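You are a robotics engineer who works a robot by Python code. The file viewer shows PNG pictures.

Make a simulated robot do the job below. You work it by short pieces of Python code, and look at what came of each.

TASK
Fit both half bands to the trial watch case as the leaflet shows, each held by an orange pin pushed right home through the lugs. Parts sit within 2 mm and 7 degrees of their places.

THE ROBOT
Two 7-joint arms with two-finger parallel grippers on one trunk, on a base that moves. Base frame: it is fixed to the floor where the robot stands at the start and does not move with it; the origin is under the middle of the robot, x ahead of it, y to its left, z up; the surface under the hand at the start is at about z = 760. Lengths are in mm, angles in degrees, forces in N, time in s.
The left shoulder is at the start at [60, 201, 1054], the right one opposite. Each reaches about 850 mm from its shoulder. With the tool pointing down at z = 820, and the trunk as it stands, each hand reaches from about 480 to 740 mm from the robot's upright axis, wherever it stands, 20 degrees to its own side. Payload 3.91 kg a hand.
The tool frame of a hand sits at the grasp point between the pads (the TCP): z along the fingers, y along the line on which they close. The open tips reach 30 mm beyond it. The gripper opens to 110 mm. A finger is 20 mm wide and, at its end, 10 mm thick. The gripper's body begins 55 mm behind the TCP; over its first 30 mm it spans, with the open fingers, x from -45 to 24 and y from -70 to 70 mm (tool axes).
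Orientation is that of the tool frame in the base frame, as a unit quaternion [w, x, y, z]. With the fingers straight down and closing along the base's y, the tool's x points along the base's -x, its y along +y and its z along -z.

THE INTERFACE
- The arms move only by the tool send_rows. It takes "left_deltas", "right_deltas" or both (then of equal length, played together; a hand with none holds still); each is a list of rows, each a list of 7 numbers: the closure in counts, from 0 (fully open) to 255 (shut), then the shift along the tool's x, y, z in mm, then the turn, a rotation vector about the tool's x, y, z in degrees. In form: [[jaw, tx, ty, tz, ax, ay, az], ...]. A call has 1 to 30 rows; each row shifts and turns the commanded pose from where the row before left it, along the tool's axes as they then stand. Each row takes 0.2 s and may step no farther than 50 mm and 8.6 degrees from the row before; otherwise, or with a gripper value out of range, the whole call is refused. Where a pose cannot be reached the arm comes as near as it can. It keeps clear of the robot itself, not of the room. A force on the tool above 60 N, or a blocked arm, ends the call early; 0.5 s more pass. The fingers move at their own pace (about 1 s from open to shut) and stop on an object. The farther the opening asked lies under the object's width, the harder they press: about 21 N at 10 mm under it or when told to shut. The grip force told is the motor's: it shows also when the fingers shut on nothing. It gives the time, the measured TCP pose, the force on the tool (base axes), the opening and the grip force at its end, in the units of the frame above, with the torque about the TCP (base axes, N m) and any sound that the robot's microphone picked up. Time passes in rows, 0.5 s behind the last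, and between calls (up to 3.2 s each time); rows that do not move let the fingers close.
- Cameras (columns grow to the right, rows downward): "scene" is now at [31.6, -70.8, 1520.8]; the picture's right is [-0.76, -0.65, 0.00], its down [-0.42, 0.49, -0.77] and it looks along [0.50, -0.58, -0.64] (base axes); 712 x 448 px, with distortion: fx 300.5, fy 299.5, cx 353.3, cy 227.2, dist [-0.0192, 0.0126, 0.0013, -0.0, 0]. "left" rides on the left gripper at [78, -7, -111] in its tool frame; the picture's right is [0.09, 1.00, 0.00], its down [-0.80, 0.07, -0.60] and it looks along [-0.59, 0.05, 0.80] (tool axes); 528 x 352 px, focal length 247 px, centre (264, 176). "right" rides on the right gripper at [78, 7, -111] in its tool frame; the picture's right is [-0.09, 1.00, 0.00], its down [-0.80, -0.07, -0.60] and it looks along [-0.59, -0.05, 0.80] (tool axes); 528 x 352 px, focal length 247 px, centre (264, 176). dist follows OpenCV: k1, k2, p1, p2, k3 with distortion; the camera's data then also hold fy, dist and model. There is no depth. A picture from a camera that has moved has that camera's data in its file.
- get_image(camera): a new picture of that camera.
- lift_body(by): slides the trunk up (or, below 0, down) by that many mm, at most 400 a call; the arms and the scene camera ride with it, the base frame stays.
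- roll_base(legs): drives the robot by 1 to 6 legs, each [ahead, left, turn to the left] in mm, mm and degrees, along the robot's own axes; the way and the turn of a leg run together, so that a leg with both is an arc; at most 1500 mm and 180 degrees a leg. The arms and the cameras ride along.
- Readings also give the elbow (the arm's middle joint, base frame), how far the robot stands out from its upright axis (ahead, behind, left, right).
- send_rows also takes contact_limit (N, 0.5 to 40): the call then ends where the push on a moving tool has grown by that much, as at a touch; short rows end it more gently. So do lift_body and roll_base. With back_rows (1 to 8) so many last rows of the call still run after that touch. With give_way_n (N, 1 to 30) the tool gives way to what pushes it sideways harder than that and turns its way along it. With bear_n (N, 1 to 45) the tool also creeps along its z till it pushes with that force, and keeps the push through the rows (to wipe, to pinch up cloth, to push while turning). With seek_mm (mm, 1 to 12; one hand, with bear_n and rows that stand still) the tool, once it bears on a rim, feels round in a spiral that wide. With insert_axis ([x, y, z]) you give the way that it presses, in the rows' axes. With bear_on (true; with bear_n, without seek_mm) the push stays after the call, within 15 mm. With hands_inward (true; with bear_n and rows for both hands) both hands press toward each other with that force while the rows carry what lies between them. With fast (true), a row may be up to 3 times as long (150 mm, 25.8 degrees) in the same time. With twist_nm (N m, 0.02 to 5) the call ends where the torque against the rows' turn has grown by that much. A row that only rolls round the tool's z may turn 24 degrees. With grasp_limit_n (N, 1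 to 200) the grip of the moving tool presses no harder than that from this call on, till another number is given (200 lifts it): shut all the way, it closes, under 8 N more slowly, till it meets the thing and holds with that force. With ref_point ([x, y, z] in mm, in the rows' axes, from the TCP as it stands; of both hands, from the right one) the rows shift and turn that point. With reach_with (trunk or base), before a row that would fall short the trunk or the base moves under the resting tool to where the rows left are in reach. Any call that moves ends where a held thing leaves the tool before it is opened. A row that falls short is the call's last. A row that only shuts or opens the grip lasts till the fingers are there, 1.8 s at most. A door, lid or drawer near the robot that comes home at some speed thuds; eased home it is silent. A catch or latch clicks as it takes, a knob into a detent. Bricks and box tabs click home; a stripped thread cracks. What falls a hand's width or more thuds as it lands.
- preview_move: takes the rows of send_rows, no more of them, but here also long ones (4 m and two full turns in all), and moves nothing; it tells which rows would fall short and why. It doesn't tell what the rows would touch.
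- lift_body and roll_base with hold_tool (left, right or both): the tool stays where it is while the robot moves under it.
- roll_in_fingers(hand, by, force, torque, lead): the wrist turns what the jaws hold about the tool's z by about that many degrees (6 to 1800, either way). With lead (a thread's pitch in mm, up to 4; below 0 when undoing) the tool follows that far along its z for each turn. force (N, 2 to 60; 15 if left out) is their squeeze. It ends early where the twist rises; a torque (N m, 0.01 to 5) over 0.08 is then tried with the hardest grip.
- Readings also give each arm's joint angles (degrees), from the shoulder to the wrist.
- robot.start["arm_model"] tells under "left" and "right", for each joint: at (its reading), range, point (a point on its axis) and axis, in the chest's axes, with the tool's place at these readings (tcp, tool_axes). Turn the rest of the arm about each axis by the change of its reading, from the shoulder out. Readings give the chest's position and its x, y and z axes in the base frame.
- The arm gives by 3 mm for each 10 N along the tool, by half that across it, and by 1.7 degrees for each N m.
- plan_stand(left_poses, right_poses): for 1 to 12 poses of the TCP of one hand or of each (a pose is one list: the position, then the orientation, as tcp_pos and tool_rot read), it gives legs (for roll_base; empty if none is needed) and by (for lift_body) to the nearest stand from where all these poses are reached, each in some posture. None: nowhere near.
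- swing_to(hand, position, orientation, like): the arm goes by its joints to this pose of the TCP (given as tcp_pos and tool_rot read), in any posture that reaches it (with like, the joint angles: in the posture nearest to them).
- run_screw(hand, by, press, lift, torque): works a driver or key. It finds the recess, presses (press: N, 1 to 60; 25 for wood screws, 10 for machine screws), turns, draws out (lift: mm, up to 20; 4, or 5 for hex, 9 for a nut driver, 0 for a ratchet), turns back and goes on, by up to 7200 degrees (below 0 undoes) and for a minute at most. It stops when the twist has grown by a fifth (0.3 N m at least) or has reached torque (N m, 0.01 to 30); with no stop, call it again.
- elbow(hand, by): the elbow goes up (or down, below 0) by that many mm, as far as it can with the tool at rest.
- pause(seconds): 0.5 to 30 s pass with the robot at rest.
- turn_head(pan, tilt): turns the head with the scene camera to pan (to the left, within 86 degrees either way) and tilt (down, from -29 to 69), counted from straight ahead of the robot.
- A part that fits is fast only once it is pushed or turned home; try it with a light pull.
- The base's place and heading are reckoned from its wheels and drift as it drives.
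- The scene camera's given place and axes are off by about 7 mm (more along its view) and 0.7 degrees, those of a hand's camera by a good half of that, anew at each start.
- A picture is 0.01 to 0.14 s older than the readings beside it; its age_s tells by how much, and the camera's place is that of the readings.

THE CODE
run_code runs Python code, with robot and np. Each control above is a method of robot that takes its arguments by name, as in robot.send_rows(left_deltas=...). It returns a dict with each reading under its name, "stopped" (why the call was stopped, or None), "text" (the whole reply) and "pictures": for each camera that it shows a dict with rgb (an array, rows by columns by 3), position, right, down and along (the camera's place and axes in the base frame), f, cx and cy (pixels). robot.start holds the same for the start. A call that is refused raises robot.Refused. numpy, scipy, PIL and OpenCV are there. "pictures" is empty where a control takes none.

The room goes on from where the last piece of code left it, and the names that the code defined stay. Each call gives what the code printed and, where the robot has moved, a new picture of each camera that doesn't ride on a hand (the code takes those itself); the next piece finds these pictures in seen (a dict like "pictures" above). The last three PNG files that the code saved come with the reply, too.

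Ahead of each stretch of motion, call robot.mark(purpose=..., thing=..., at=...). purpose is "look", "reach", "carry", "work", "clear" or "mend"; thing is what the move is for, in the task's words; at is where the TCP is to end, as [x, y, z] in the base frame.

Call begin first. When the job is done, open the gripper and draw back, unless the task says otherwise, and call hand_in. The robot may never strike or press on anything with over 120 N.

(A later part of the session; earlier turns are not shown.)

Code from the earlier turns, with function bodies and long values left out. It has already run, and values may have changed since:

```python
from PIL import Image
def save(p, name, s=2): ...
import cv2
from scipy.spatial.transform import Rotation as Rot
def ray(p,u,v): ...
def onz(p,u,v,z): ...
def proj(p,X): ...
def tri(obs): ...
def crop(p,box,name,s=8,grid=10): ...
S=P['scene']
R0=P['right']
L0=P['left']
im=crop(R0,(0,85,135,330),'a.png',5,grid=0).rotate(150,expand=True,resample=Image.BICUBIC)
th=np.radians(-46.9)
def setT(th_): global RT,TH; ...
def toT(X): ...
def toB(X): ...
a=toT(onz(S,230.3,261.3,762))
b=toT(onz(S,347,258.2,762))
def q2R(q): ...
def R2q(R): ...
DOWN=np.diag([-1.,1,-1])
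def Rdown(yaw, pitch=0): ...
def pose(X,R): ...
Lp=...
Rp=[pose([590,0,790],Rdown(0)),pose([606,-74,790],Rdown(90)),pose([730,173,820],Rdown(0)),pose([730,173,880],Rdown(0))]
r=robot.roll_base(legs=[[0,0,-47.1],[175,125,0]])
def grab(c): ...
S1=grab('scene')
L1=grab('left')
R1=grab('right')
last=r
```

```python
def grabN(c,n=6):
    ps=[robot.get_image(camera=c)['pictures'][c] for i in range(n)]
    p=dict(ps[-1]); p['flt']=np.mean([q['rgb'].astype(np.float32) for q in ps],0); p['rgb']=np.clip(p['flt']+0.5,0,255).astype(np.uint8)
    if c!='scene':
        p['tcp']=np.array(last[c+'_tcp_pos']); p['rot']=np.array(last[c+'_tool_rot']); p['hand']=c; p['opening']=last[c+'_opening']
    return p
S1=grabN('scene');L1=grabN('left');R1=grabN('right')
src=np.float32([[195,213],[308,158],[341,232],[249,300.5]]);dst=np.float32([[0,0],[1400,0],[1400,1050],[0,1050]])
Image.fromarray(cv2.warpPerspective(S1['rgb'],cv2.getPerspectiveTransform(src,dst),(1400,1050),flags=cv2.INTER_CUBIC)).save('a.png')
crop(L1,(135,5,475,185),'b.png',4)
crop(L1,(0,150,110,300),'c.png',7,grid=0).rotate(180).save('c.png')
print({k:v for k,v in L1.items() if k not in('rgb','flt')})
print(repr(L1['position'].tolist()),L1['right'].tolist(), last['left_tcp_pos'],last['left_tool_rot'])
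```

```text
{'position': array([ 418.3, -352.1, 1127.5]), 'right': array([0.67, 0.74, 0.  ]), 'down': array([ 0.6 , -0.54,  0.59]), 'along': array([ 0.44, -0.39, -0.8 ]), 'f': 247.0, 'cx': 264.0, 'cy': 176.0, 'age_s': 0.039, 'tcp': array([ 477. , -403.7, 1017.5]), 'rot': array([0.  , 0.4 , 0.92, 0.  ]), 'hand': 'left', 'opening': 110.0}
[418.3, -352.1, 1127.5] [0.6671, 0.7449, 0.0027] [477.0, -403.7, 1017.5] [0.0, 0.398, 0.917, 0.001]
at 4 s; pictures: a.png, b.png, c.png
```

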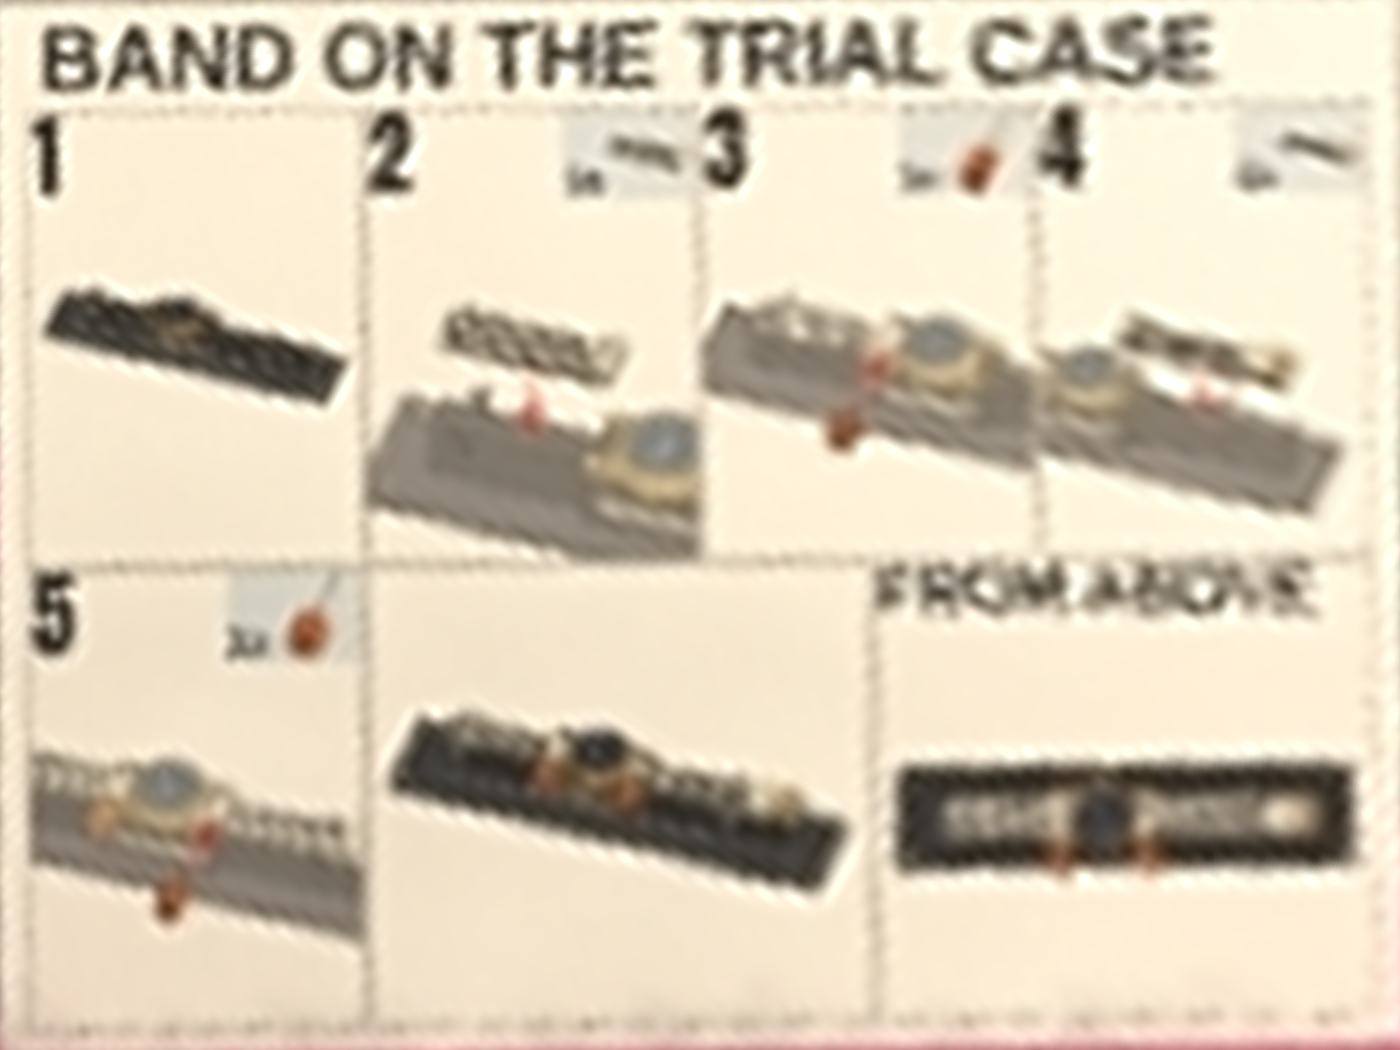

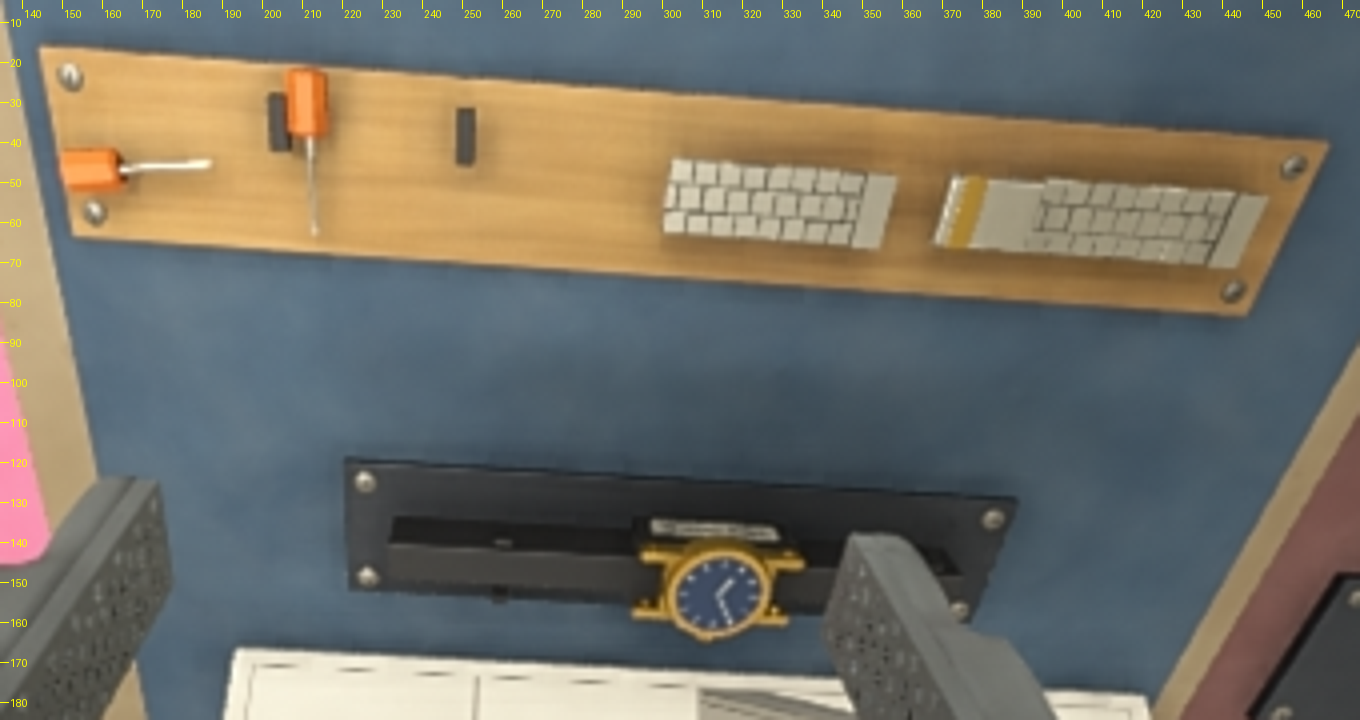

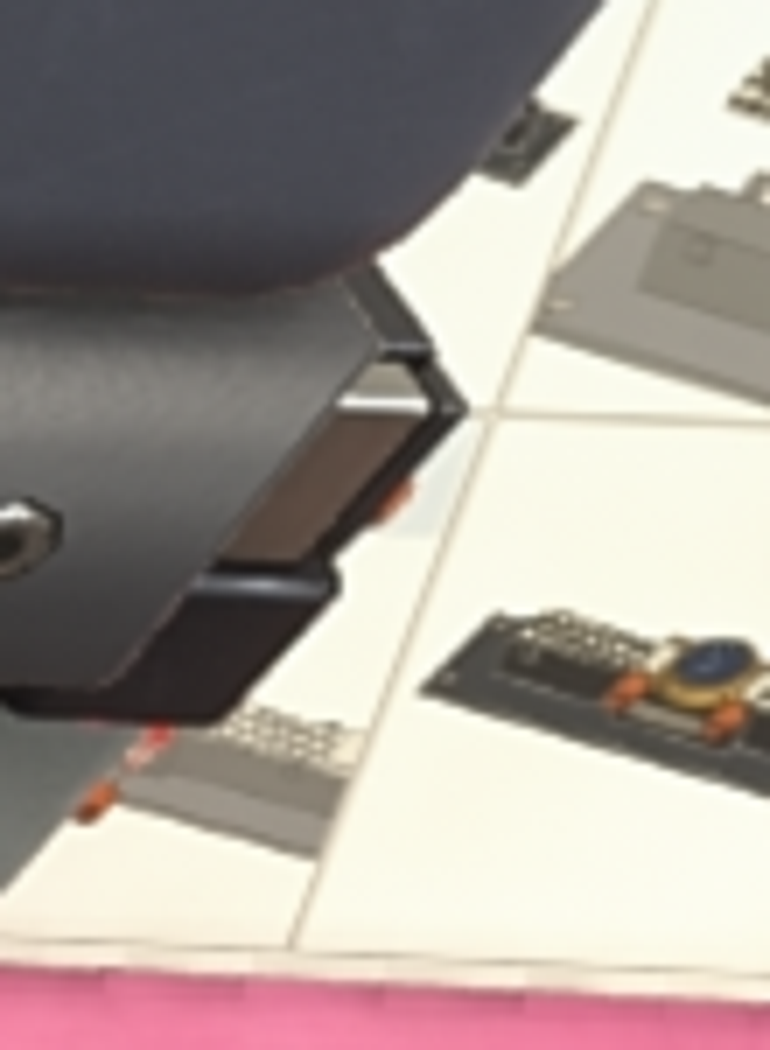

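```python
crop(R1,(400,105,510,165),'a.png',12)
crop(L1,(140,10,260,72),'b.png',11)
crop(S1,(215,345,290,420),'c.png',12)
```

```text
at 4 s; pictures: a.png, b.png, c.png
```

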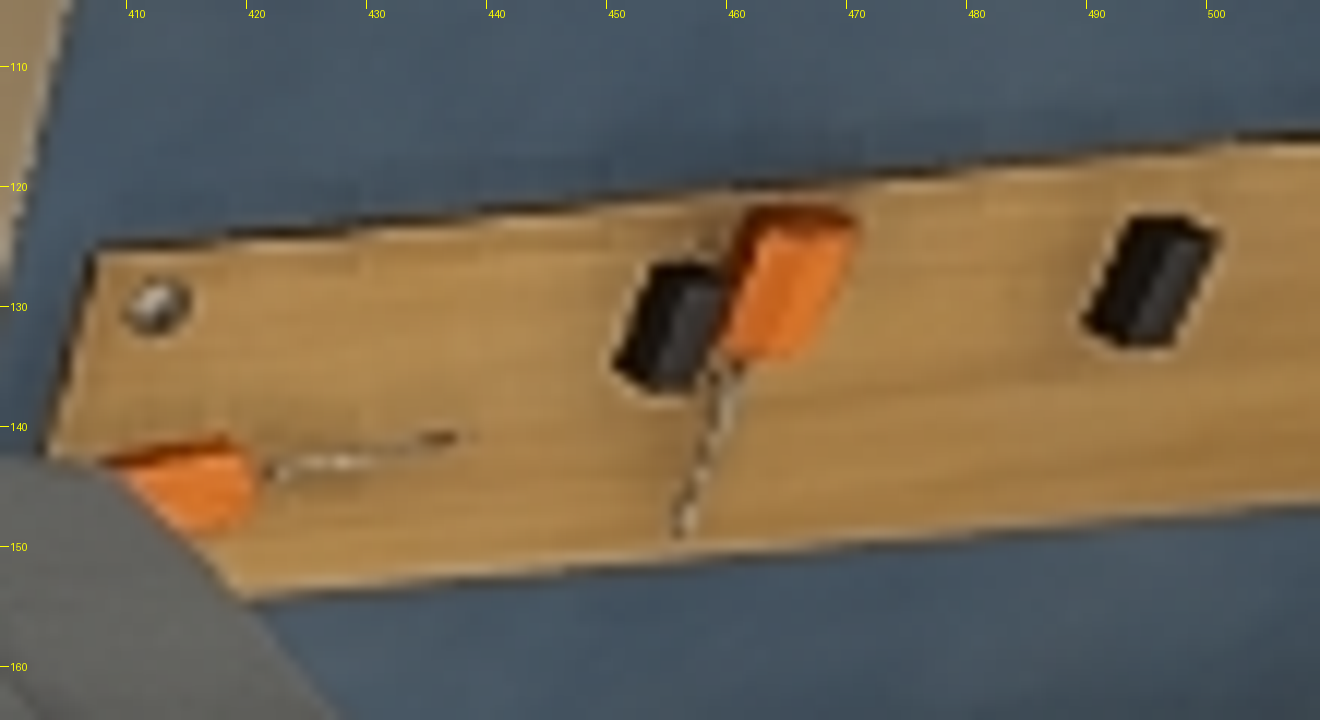

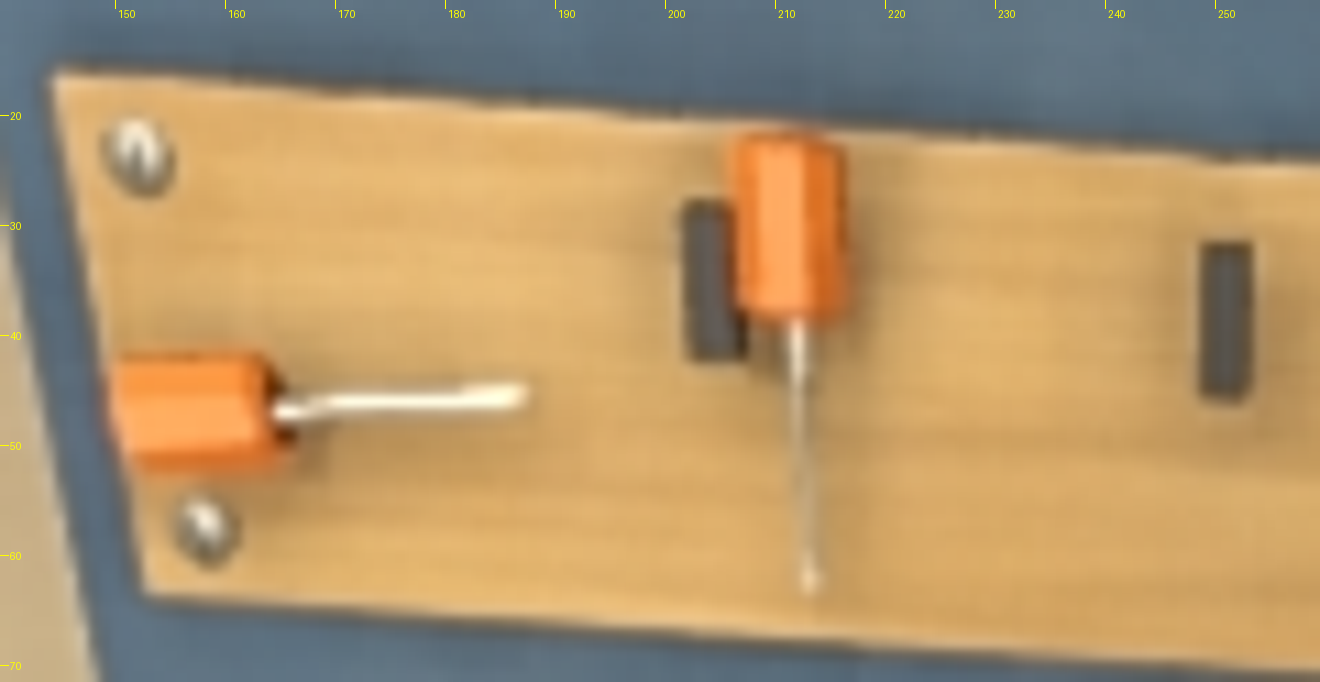

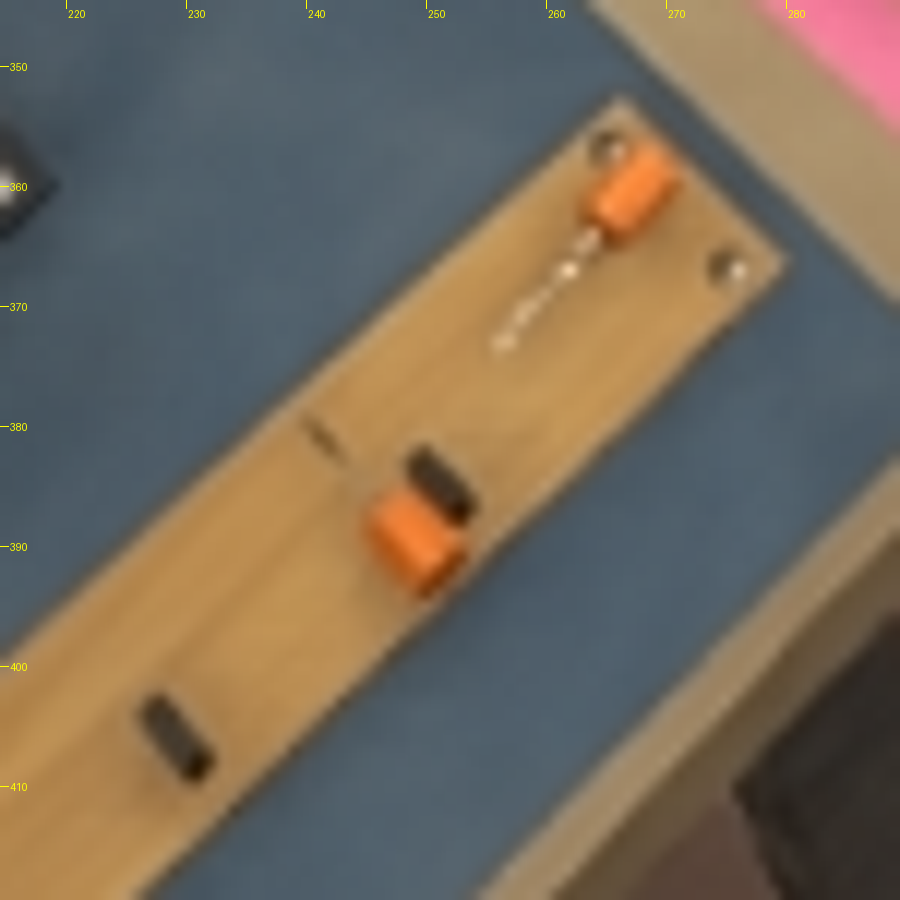

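```python
crop(L1,(290,30,470,90),'a.png',8)
def gam(p,g=0.55):
    q=dict(p); q['rgb']=(255*(p.get('flt',p['rgb'])/255.)**g).astype(np.uint8); return q
crop(gam(L1),(215,112,395,172),'b.png',8)
crop(gam(S1),(80,340,230,448),'c.png',9)
```

```text
at 4 s; pictures: a.png, b.png, c.png
```

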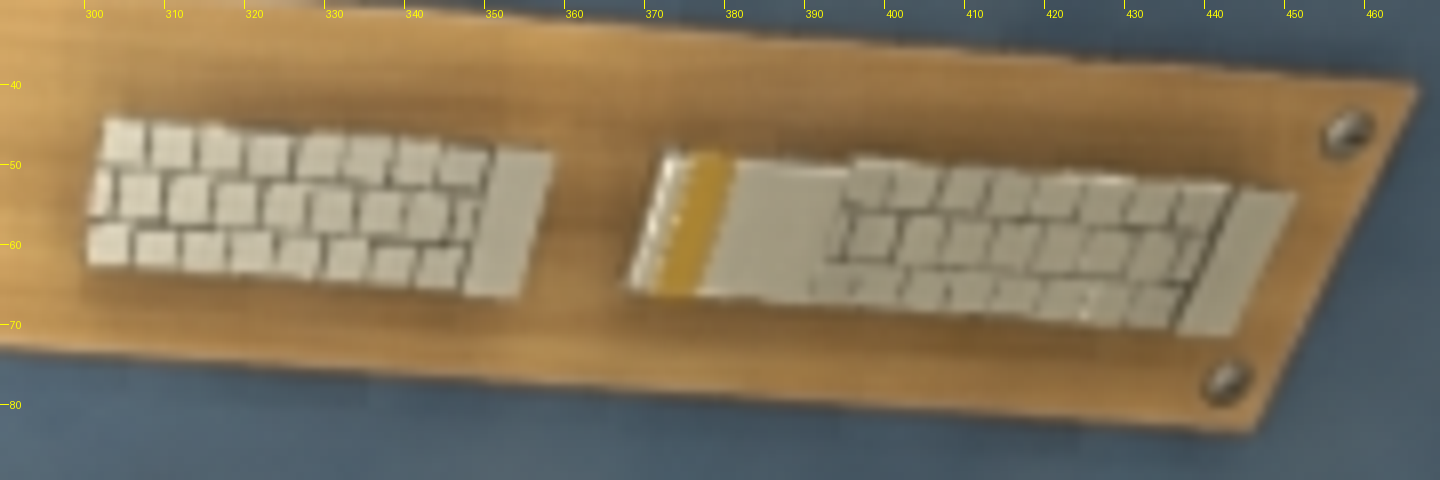

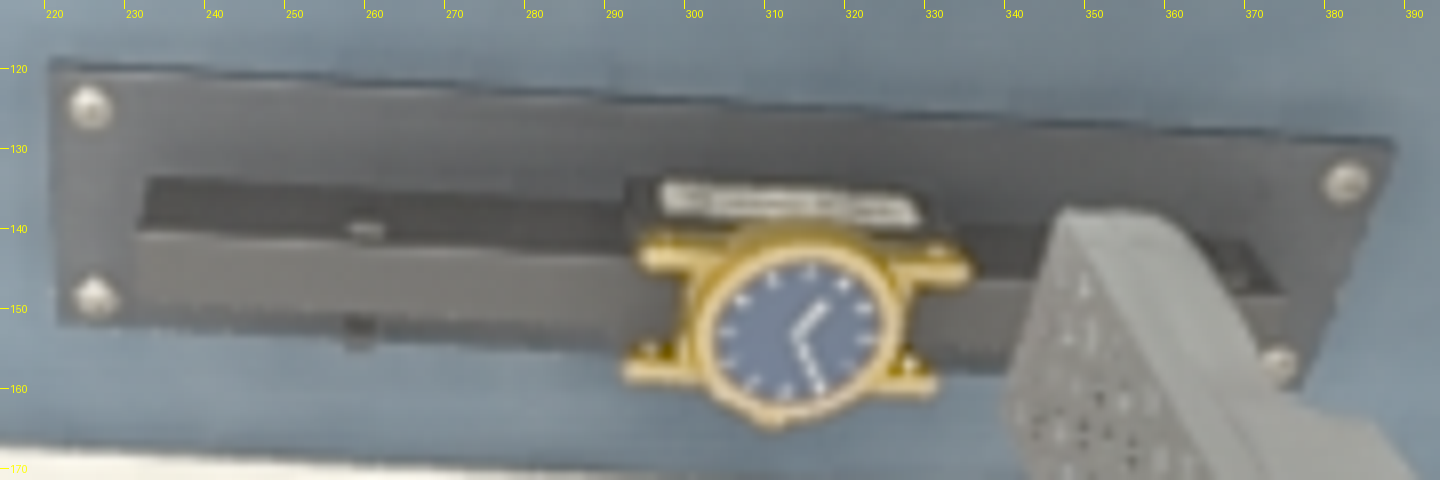

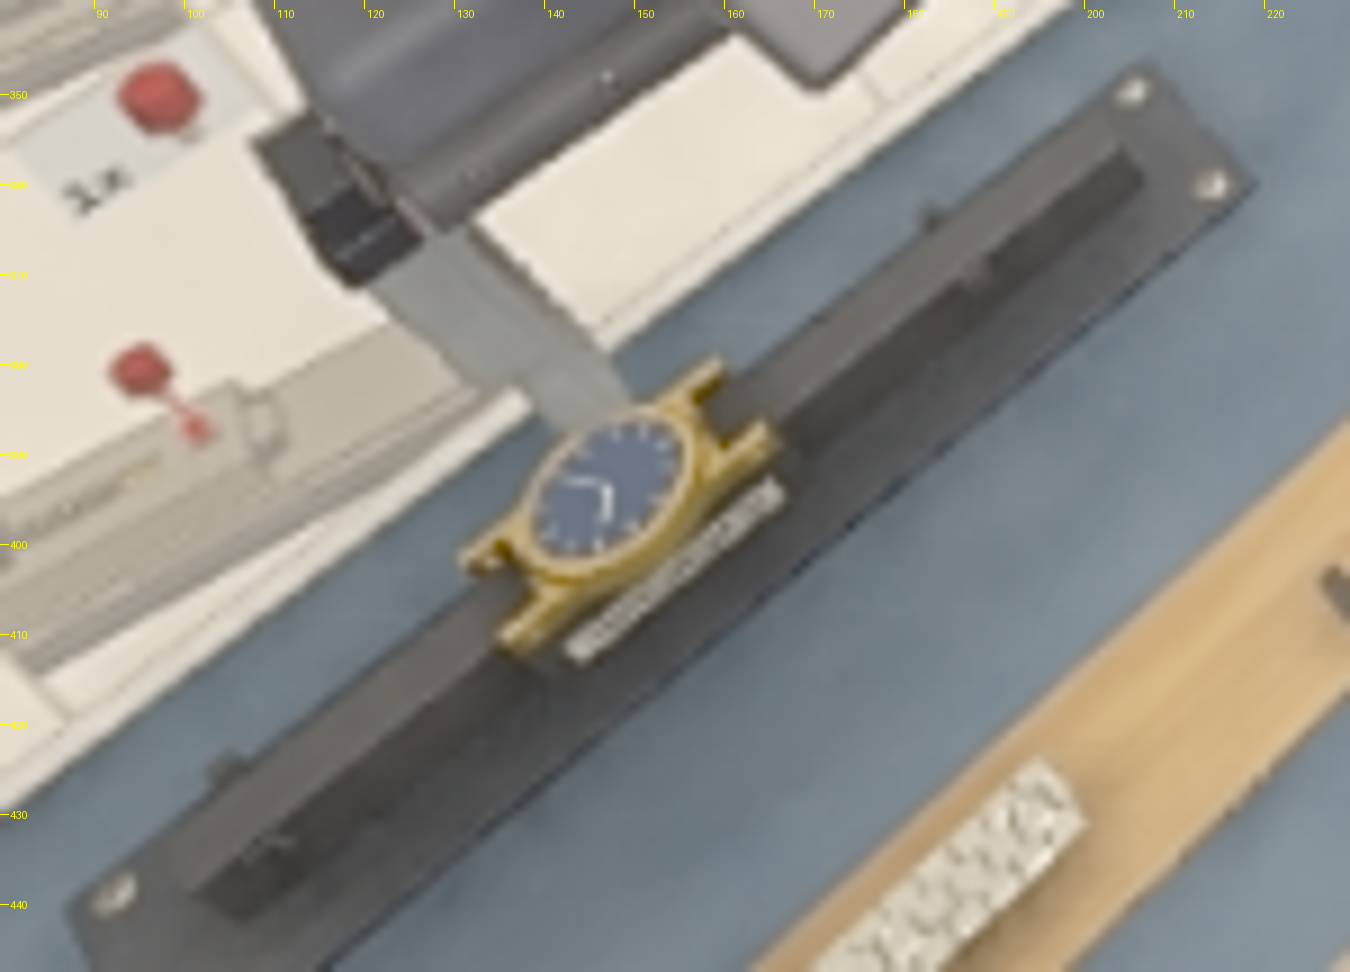

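```python
F=dict(
 sFR=[(L1,152.3,23.8),(R1,412.7,129.8),(R0,233.8,103)],
 sBR=[(L1,158.3,57.7),(R0,218.1,121.8)],
 sFL=[(L1,457.8,46.2),(L0,174.3,167.6)],
 fFR=[(L1,225.8,124.8),(R0,228.5,186.8)],
 fBR=[(L1,226.4,148.5),(R0,215,200)],
 A_endF=[(L1,358.7,48.4),(L0,97.2,118.3)],
 A_endB=[(L1,354.3,66.8),(L0,90.3,127)],
 A_tailF=[(L1,302.6,44.0),(L0,47.3,81)],
 A_tailB=[(L1,300.2,62.5),(L0,41.7,89.8)],
 holeLF=[(L1,331.7,142.5),(L0,46,164.8)],
 holeRB=[(L1,295.8,155.2),(L0,4.3,152)],
 dial=[(L1,313.8,153.2),(L0,20.5,162)],
 pin1tip=[(L1,213.2,63.3),(R1,456.2,149.2),(R0,254.5,151.3)],
 pin2tip=[(L1,187.3,45.3),(R1,437.5,141),(R0,246.3,131.3)],
 rest2=[(L1,251,38.7),(R1,497,128.3),(R0,290.7,156.3)],
 bcFR=[(L1,144,16),(R1,407.5,125.5),(R0,232.3,94.8)],
)
for n,o in F.items():
    X,e=tri(o);print(n,toT(X),np.array(e))
for n,(u,v,z) in dict(sFR=(152.3,23.8,767),sBR=(158.3,57.7,767),sFL=(457.8,46.2,767),sBL=(442.7,77,767),fFR=(225.8,124.8,767),fFL=(382.7,134.2,767),fBR=(226.4,148.5,767),fBL=(374,157,767)).items(): print(n,toT(onz(L1,u,v,z)))
print(toT(last['left_tcp_pos']),toT(last['right_tcp_pos']))
```

```text
sFR [581.41 -72.45 767.07] [4.2  5.04 7.75]
sBR [627.7  -76.35 746.35] [0.72 0.72]
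sFL [574.32 320.68 768.08] [1.84 1.84]
fFR [721.25  18.3  751.99] [1.05 1.05]
fBR [766.91  18.86 751.6 ] [1.72 1.72]
A_endF [586.34 188.27 779.43] [2.37 2.37]
A_endB [608.16 189.39 779.14] [2.45 2.45]
A_tailF [587.91 116.98 780.59] [1.66 1.66]
A_tailB [609.44 117.46 777.69] [2.54 2.54]
holeLF [712.78 181.88 795.77] [2.5 2.5]
holeRB [739.24 131.   796.04] [2.95 2.95]
dial [728.54 156.09 804.21] [2.8 2.8]
pin1tip [619.84   2.99 774.84] [3.5  5.19 7.45]
pin2tip [602.14 -30.16 772.14] [3.39 4.88 7.34]
rest2 [586.24  52.43 776.03] [3.22 4.14 5.77]
bcFR [573.85 -81.63 765.58] [4.38 4.98 7.77]
sFR [584.92 -70.1  767.  ]
sBR [623.74 -69.05 767.  ]
sFL [575.36 323.46 767.  ]
sBL [614.16 323.71 767.  ]
fFR [713.09  20.61 767.  ]
fFL [707.53 272.78 767.  ]
fBR [755.96  21.46 767.  ]
fBL [750.86 273.99 767.  ]
[ 620.69   72.45 1017.5 ] [ 466.37 -296.04 1018.2 ]
at 4 s; pictures: none, as the robot has not moved
```

```python
from scipy.spatial.transform import Slerp
def cur(h):
    return toT(last[h+'_tcp_pos']), RT.T@q2R(last[h+'_tool_rot'])
JAW={'left':0,'right':0}
def jaw_of(mm): return int(round(np.clip(255*(1-mm/110.),0,255)))
def rows_from(poses,jaws):
    rows=[]
    for (X0,Ra),(X1,Rb),j in zip(poses[:-1],poses[1:],jaws):
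        t=Ra.T@(X1-X0); a=Rot.from_matrix(Ra.T@Rb).as_rotvec(degrees=True)
        rows.append([int(j)]+[float(v) for v in t]+[float(v) for v in a])
    return rows
def path(h,X,R=None,via=None,step=30,ang=7,n=None,start=None,rot_span=(0,1)):
    X0,Ra=start if start is not None else cur(h); X=np.array(X,float); R=Ra if R is None else R
    ctrl=[X0]+[np.array(v,float) for v in (via or [])]+[X]
    def bez(s):
        c=list(ctrl)
        while len(c)>1: c=[a*(1-s)+b*s for a,b in zip(c[:-1],c[1:])]
        return c[0]
    Rs=[Ra]+(list(R) if isinstance(R,list) else [R])
    sl=Slerp(np.linspace(0,1,len(Rs)),Rot.from_matrix(Rs))
    k=n or 1
    while True:
        u=np.linspace(0,1,k+1); s=0.6*u+0.4*(3*u**2-2*u**3)
        ps=[(bez(a),sl(np.clip((a-rot_span[0])/(rot_span[1]-rot_span[0]),0,1)).as_matrix()) for a in s]
        rr=np.array(rows_from(ps,[0]*k))
        if n or (np.linalg.norm(rr[:,1:4],axis=1).max()<=step and np.linalg.norm(rr[:,4:],axis=1).max()<=ang): return ps
        k+=1
def ypr(R):
    return Rot.from_matrix(R@DOWN.T).as_euler('ZYX',degrees=True)
def report(h):
    X,R=cur(h)
    print(h,'pos',X,'ypr',ypr(R),'F',toT(last[h+'_contact_force']),'tq',toT(last[h+'_torque']),'open',last[h+'_opening'],'grip',last[h+'_gripper_force'],'stopped',last['stopped'],'t',last['time_s'])
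    ex={k:v for k,v in last.items() if k not in robot.start and k not in('pictures',)}
    if ex: print('   ',ex)
def send(h,rows,**kw):
    global last
    last=robot.send_rows(**{h+'_deltas':rows},**kw); JAW[h]=rows[-1][0]; report(h); return last
def goto(h,X,R=None,open_mm=None,via=None,step=30,ang=7,n=None,preview=False,rot_span=(0,1),**kw):
    ps=path(h,X,R,via,step,ang,n,rot_span=rot_span)
    j=JAW[h] if open_mm is None else jaw_of(open_mm)
    rows=rows_from(ps,[j]*(len(ps)-1))
    if preview:
        print(len(rows),robot.preview_move(**{h+'_deltas':rows})['text']); return
    return send(h,rows,**kw)
def mark(purpose,thing,X): robot.mark(purpose=purpose,thing=thing,at=[round(float(v),1) for v in toB(X)])
goto('left',[602,152,865],Rdown(-91),preview=True)
mark('reach','plain half band',[602,152,803])
goto('left',[612,112,935],Rdown(-35),open_mm=44)
L2=grabN('left'); save(L2,'a.png',3)
print(last['left_joint angles'],last['chest position'])
```

```text
16 every row is in reach
left pos [609.94 112.77 934.4 ] ypr [-34.99   0.09  -0.08] F [-0.03  0.99 -0.4 ] tq [ 0.01  0.01 -0.03] open 43.5 grip 0.1 stopped None t 6.4
    {"left joints allow a turn about the tool's z of": [210.0, -220.0]}
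[-32.3, 44.2, 0.0, 95.0, -21.0, 54.0, 11.7] [216.1, -42.5, 1053.9]
at 6 s; pictures: scene, a.png
```

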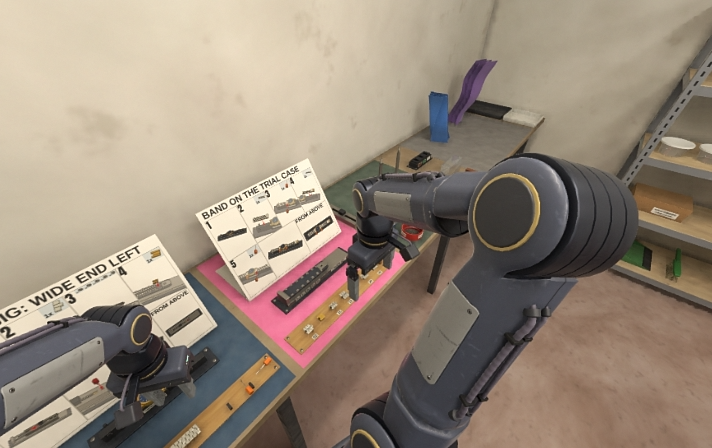

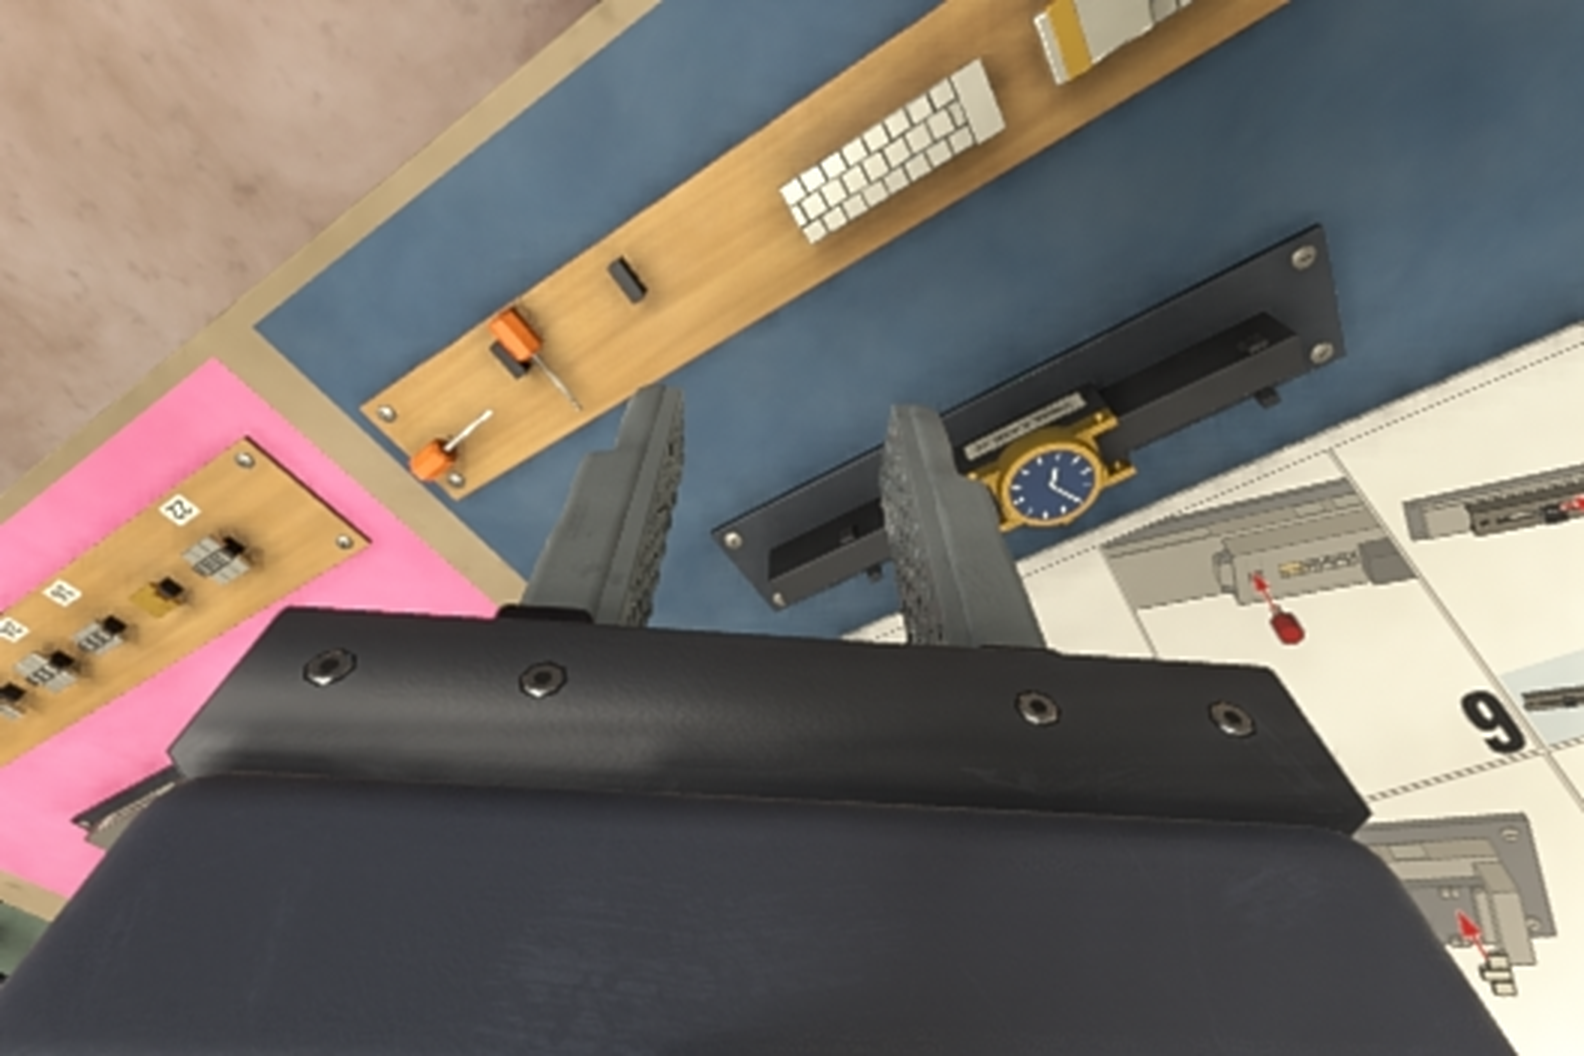

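```python
def montage(ims,name):
    W=sum(i.width for i in ims);H=max(i.height for i in ims)
    m=Image.new('RGB',(W,H));x=0
    for i in ims: m.paste(i,(x,0));x+=i.width
    m.save(name)
montage([crop(L1,(130,115,190,205),'t1.jpg',8),crop(L1,(330,125,390,215),'t1.jpg',8),crop(L2,(185,120,235,210),'t1.jpg',8),crop(L2,(285,125,335,215),'t1.jpg',8)],'a.png')
crop(L2,(250,0,400,90),'b.png',9)
crop(gam(L2),(300,68,455,185),'c.png',9)
```

```text
at 6 s; pictures: a.png, b.png, c.png
```

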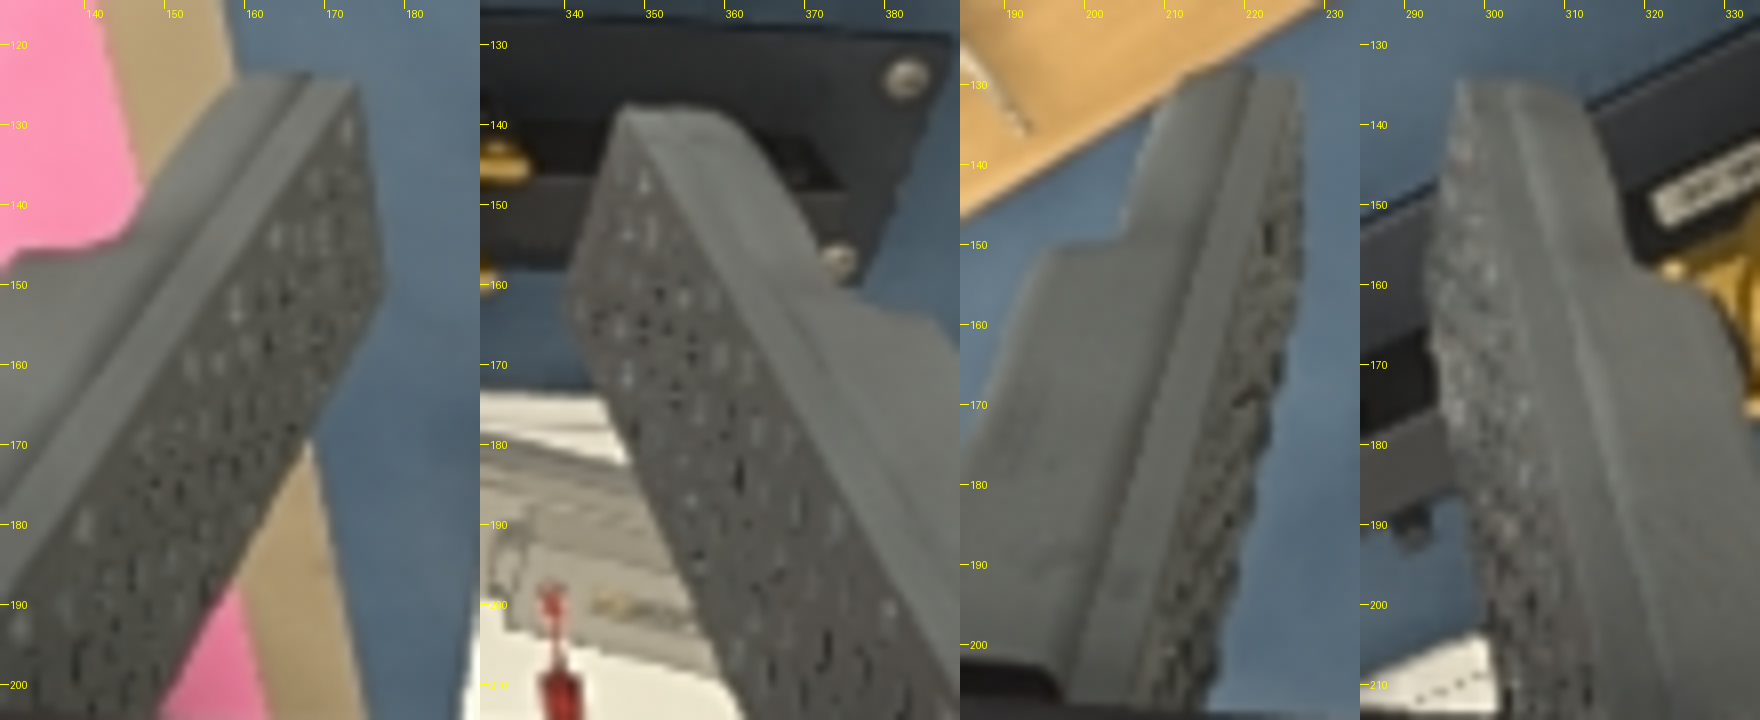

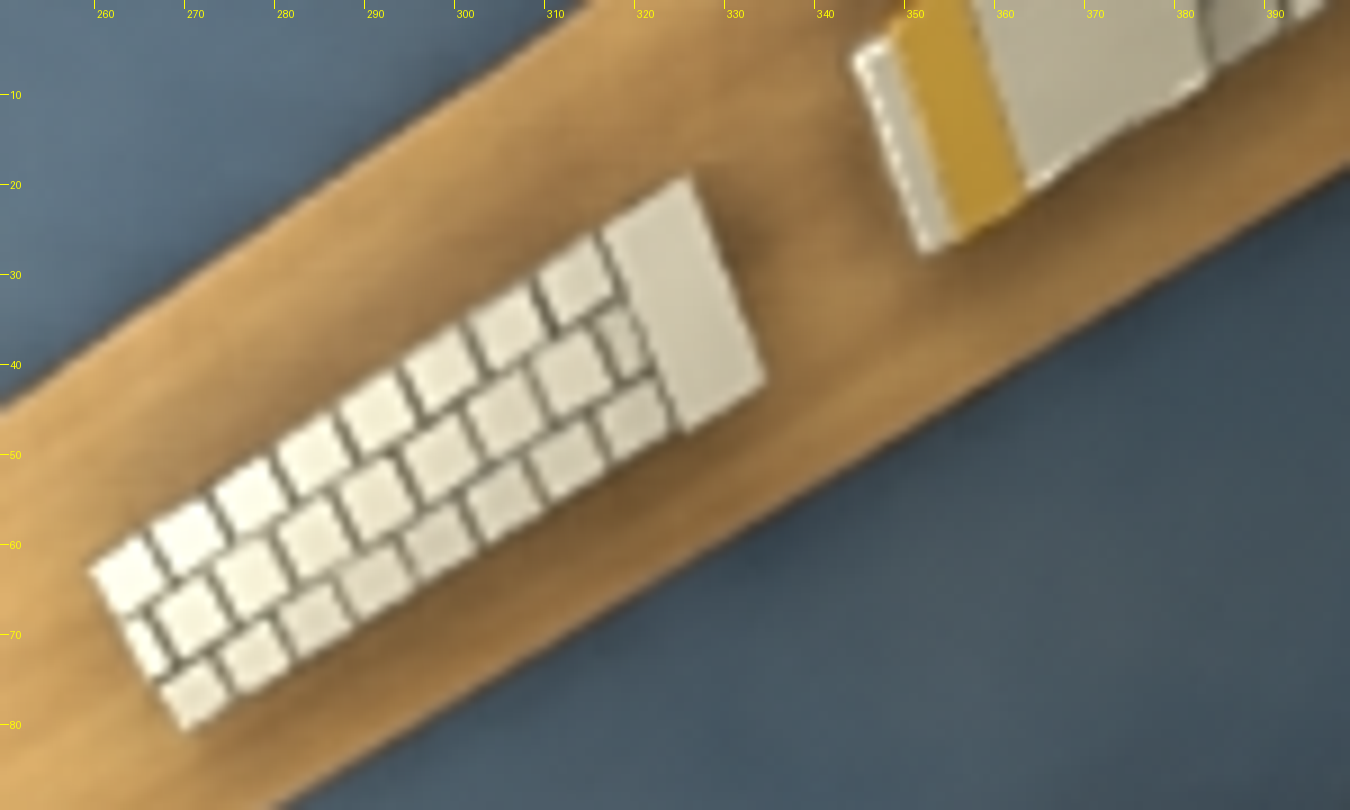

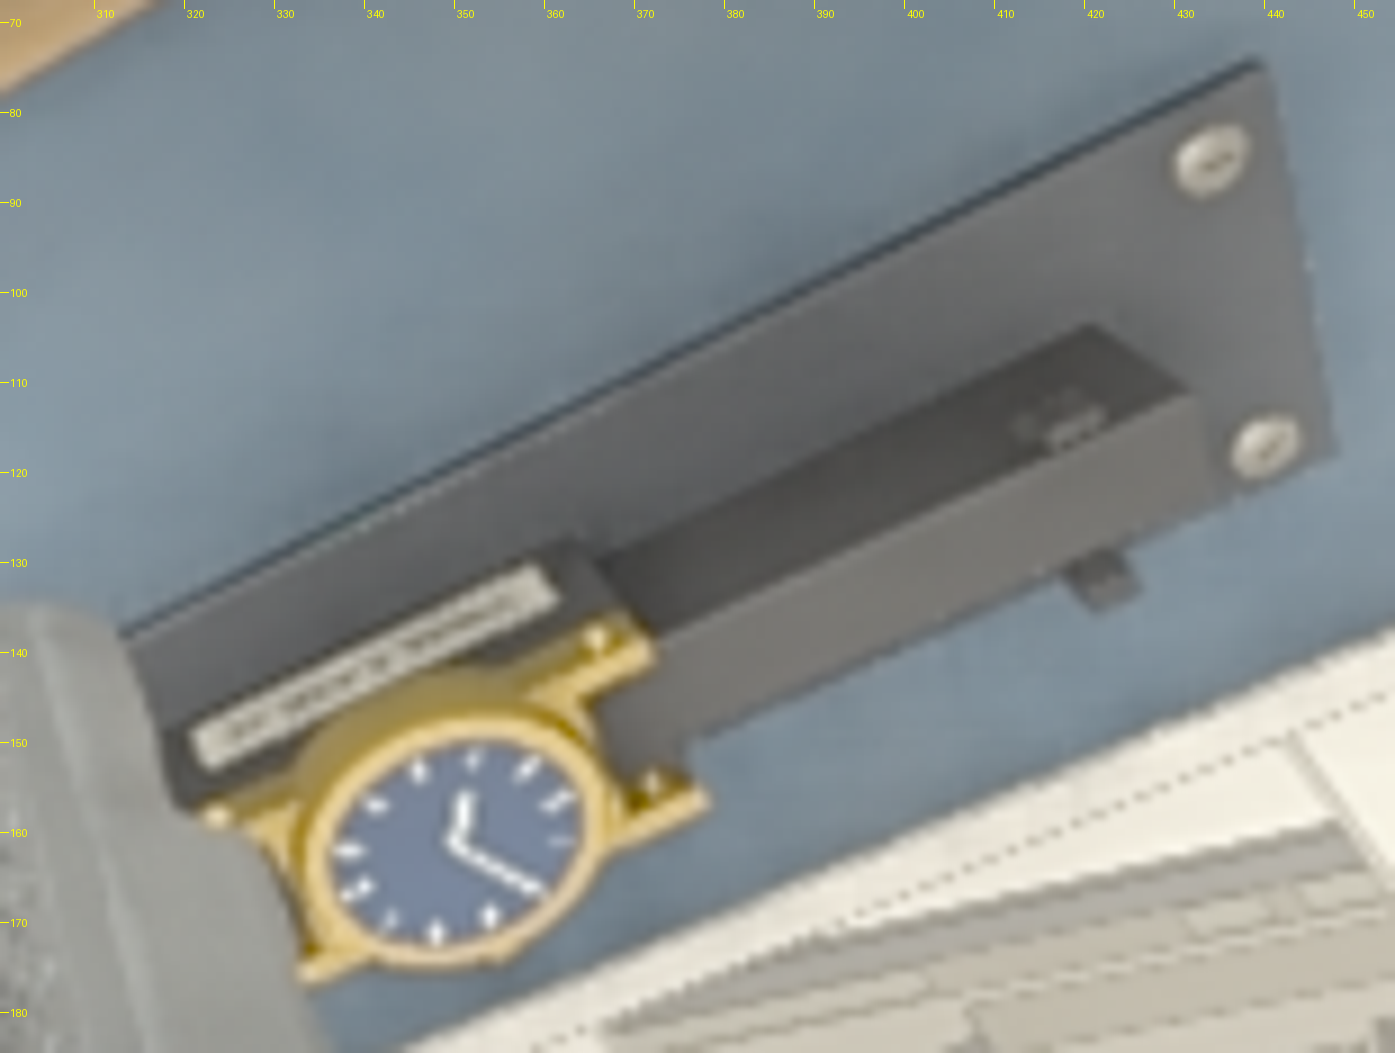

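```python
for n,o in dict(A_endF=[(L1,358.7,48.4),(L2,326.2,18.7)],A_endB=[(L1,354.3,66.8),(L2,334.8,42)],A_tailF=[(L1,302.6,44.0),(L2,259.1,62.7)],A_tailB=[(L1,300.2,62.5),(L2,270,81.3)]).items():
    X,e=tri(o);print(n,toT(X),np.array(e))
goto('left',[602,151,850],Rdown(-89.5))
L3=grabN('left'); save(L3,'a.png',3)
def camR(p): return np.stack([p['right'],p['down'],p['along']],1)
for p in (L1,L2,L3,R1):
    R=q2R(p['rot']); print(R.T@(p['position']-p['tcp']), np.round(R.T@camR(p),4).T.tolist())
```

```text
A_endF [587.39 191.08 777.24] [0.56 0.56]
A_endB [608.65 190.83 780.69] [0.65 0.65]
A_tailF [588.68 118.62 778.67] [0.42 0.42]
A_tailB [610.2  119.37 778.35] [0.6 0.6]
left pos [604.38 150.3  850.9 ] ypr [-89.41  -0.06  -0.15] F [ 0.12  0.71 -0.2 ] tq [-0.04  0.01  0.01] open 43.5 grip 0.1 stopped None t 8.8
    {"left joints allow a turn about the tool's z of": [160.0, -280.0]}
[  77.87   -7.43 -109.95] [[0.0885, 0.996, -0.0008], [-0.8014, 0.0707, -0.5939], [-0.5915, 0.0533, 0.8045]]
[  76.41   -7.76 -111.37] [[0.09, 0.9959, -0.0007], [-0.8021, 0.072, -0.5927], [-0.5902, 0.054, 0.8054]]
[  78.55   -8.67 -110.47] [[0.0861, 0.9962, 0.0033], [-0.8009, 0.0712, -0.5947], [-0.5926, 0.0486, 0.804]]
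[  79.51    7.49 -110.61] [[-0.0887, 0.996, 0.0008], [-0.7999, -0.0707, -0.596], [-0.5936, -0.0534, 0.803]]
at 9 s; pictures: scene, a.png
```

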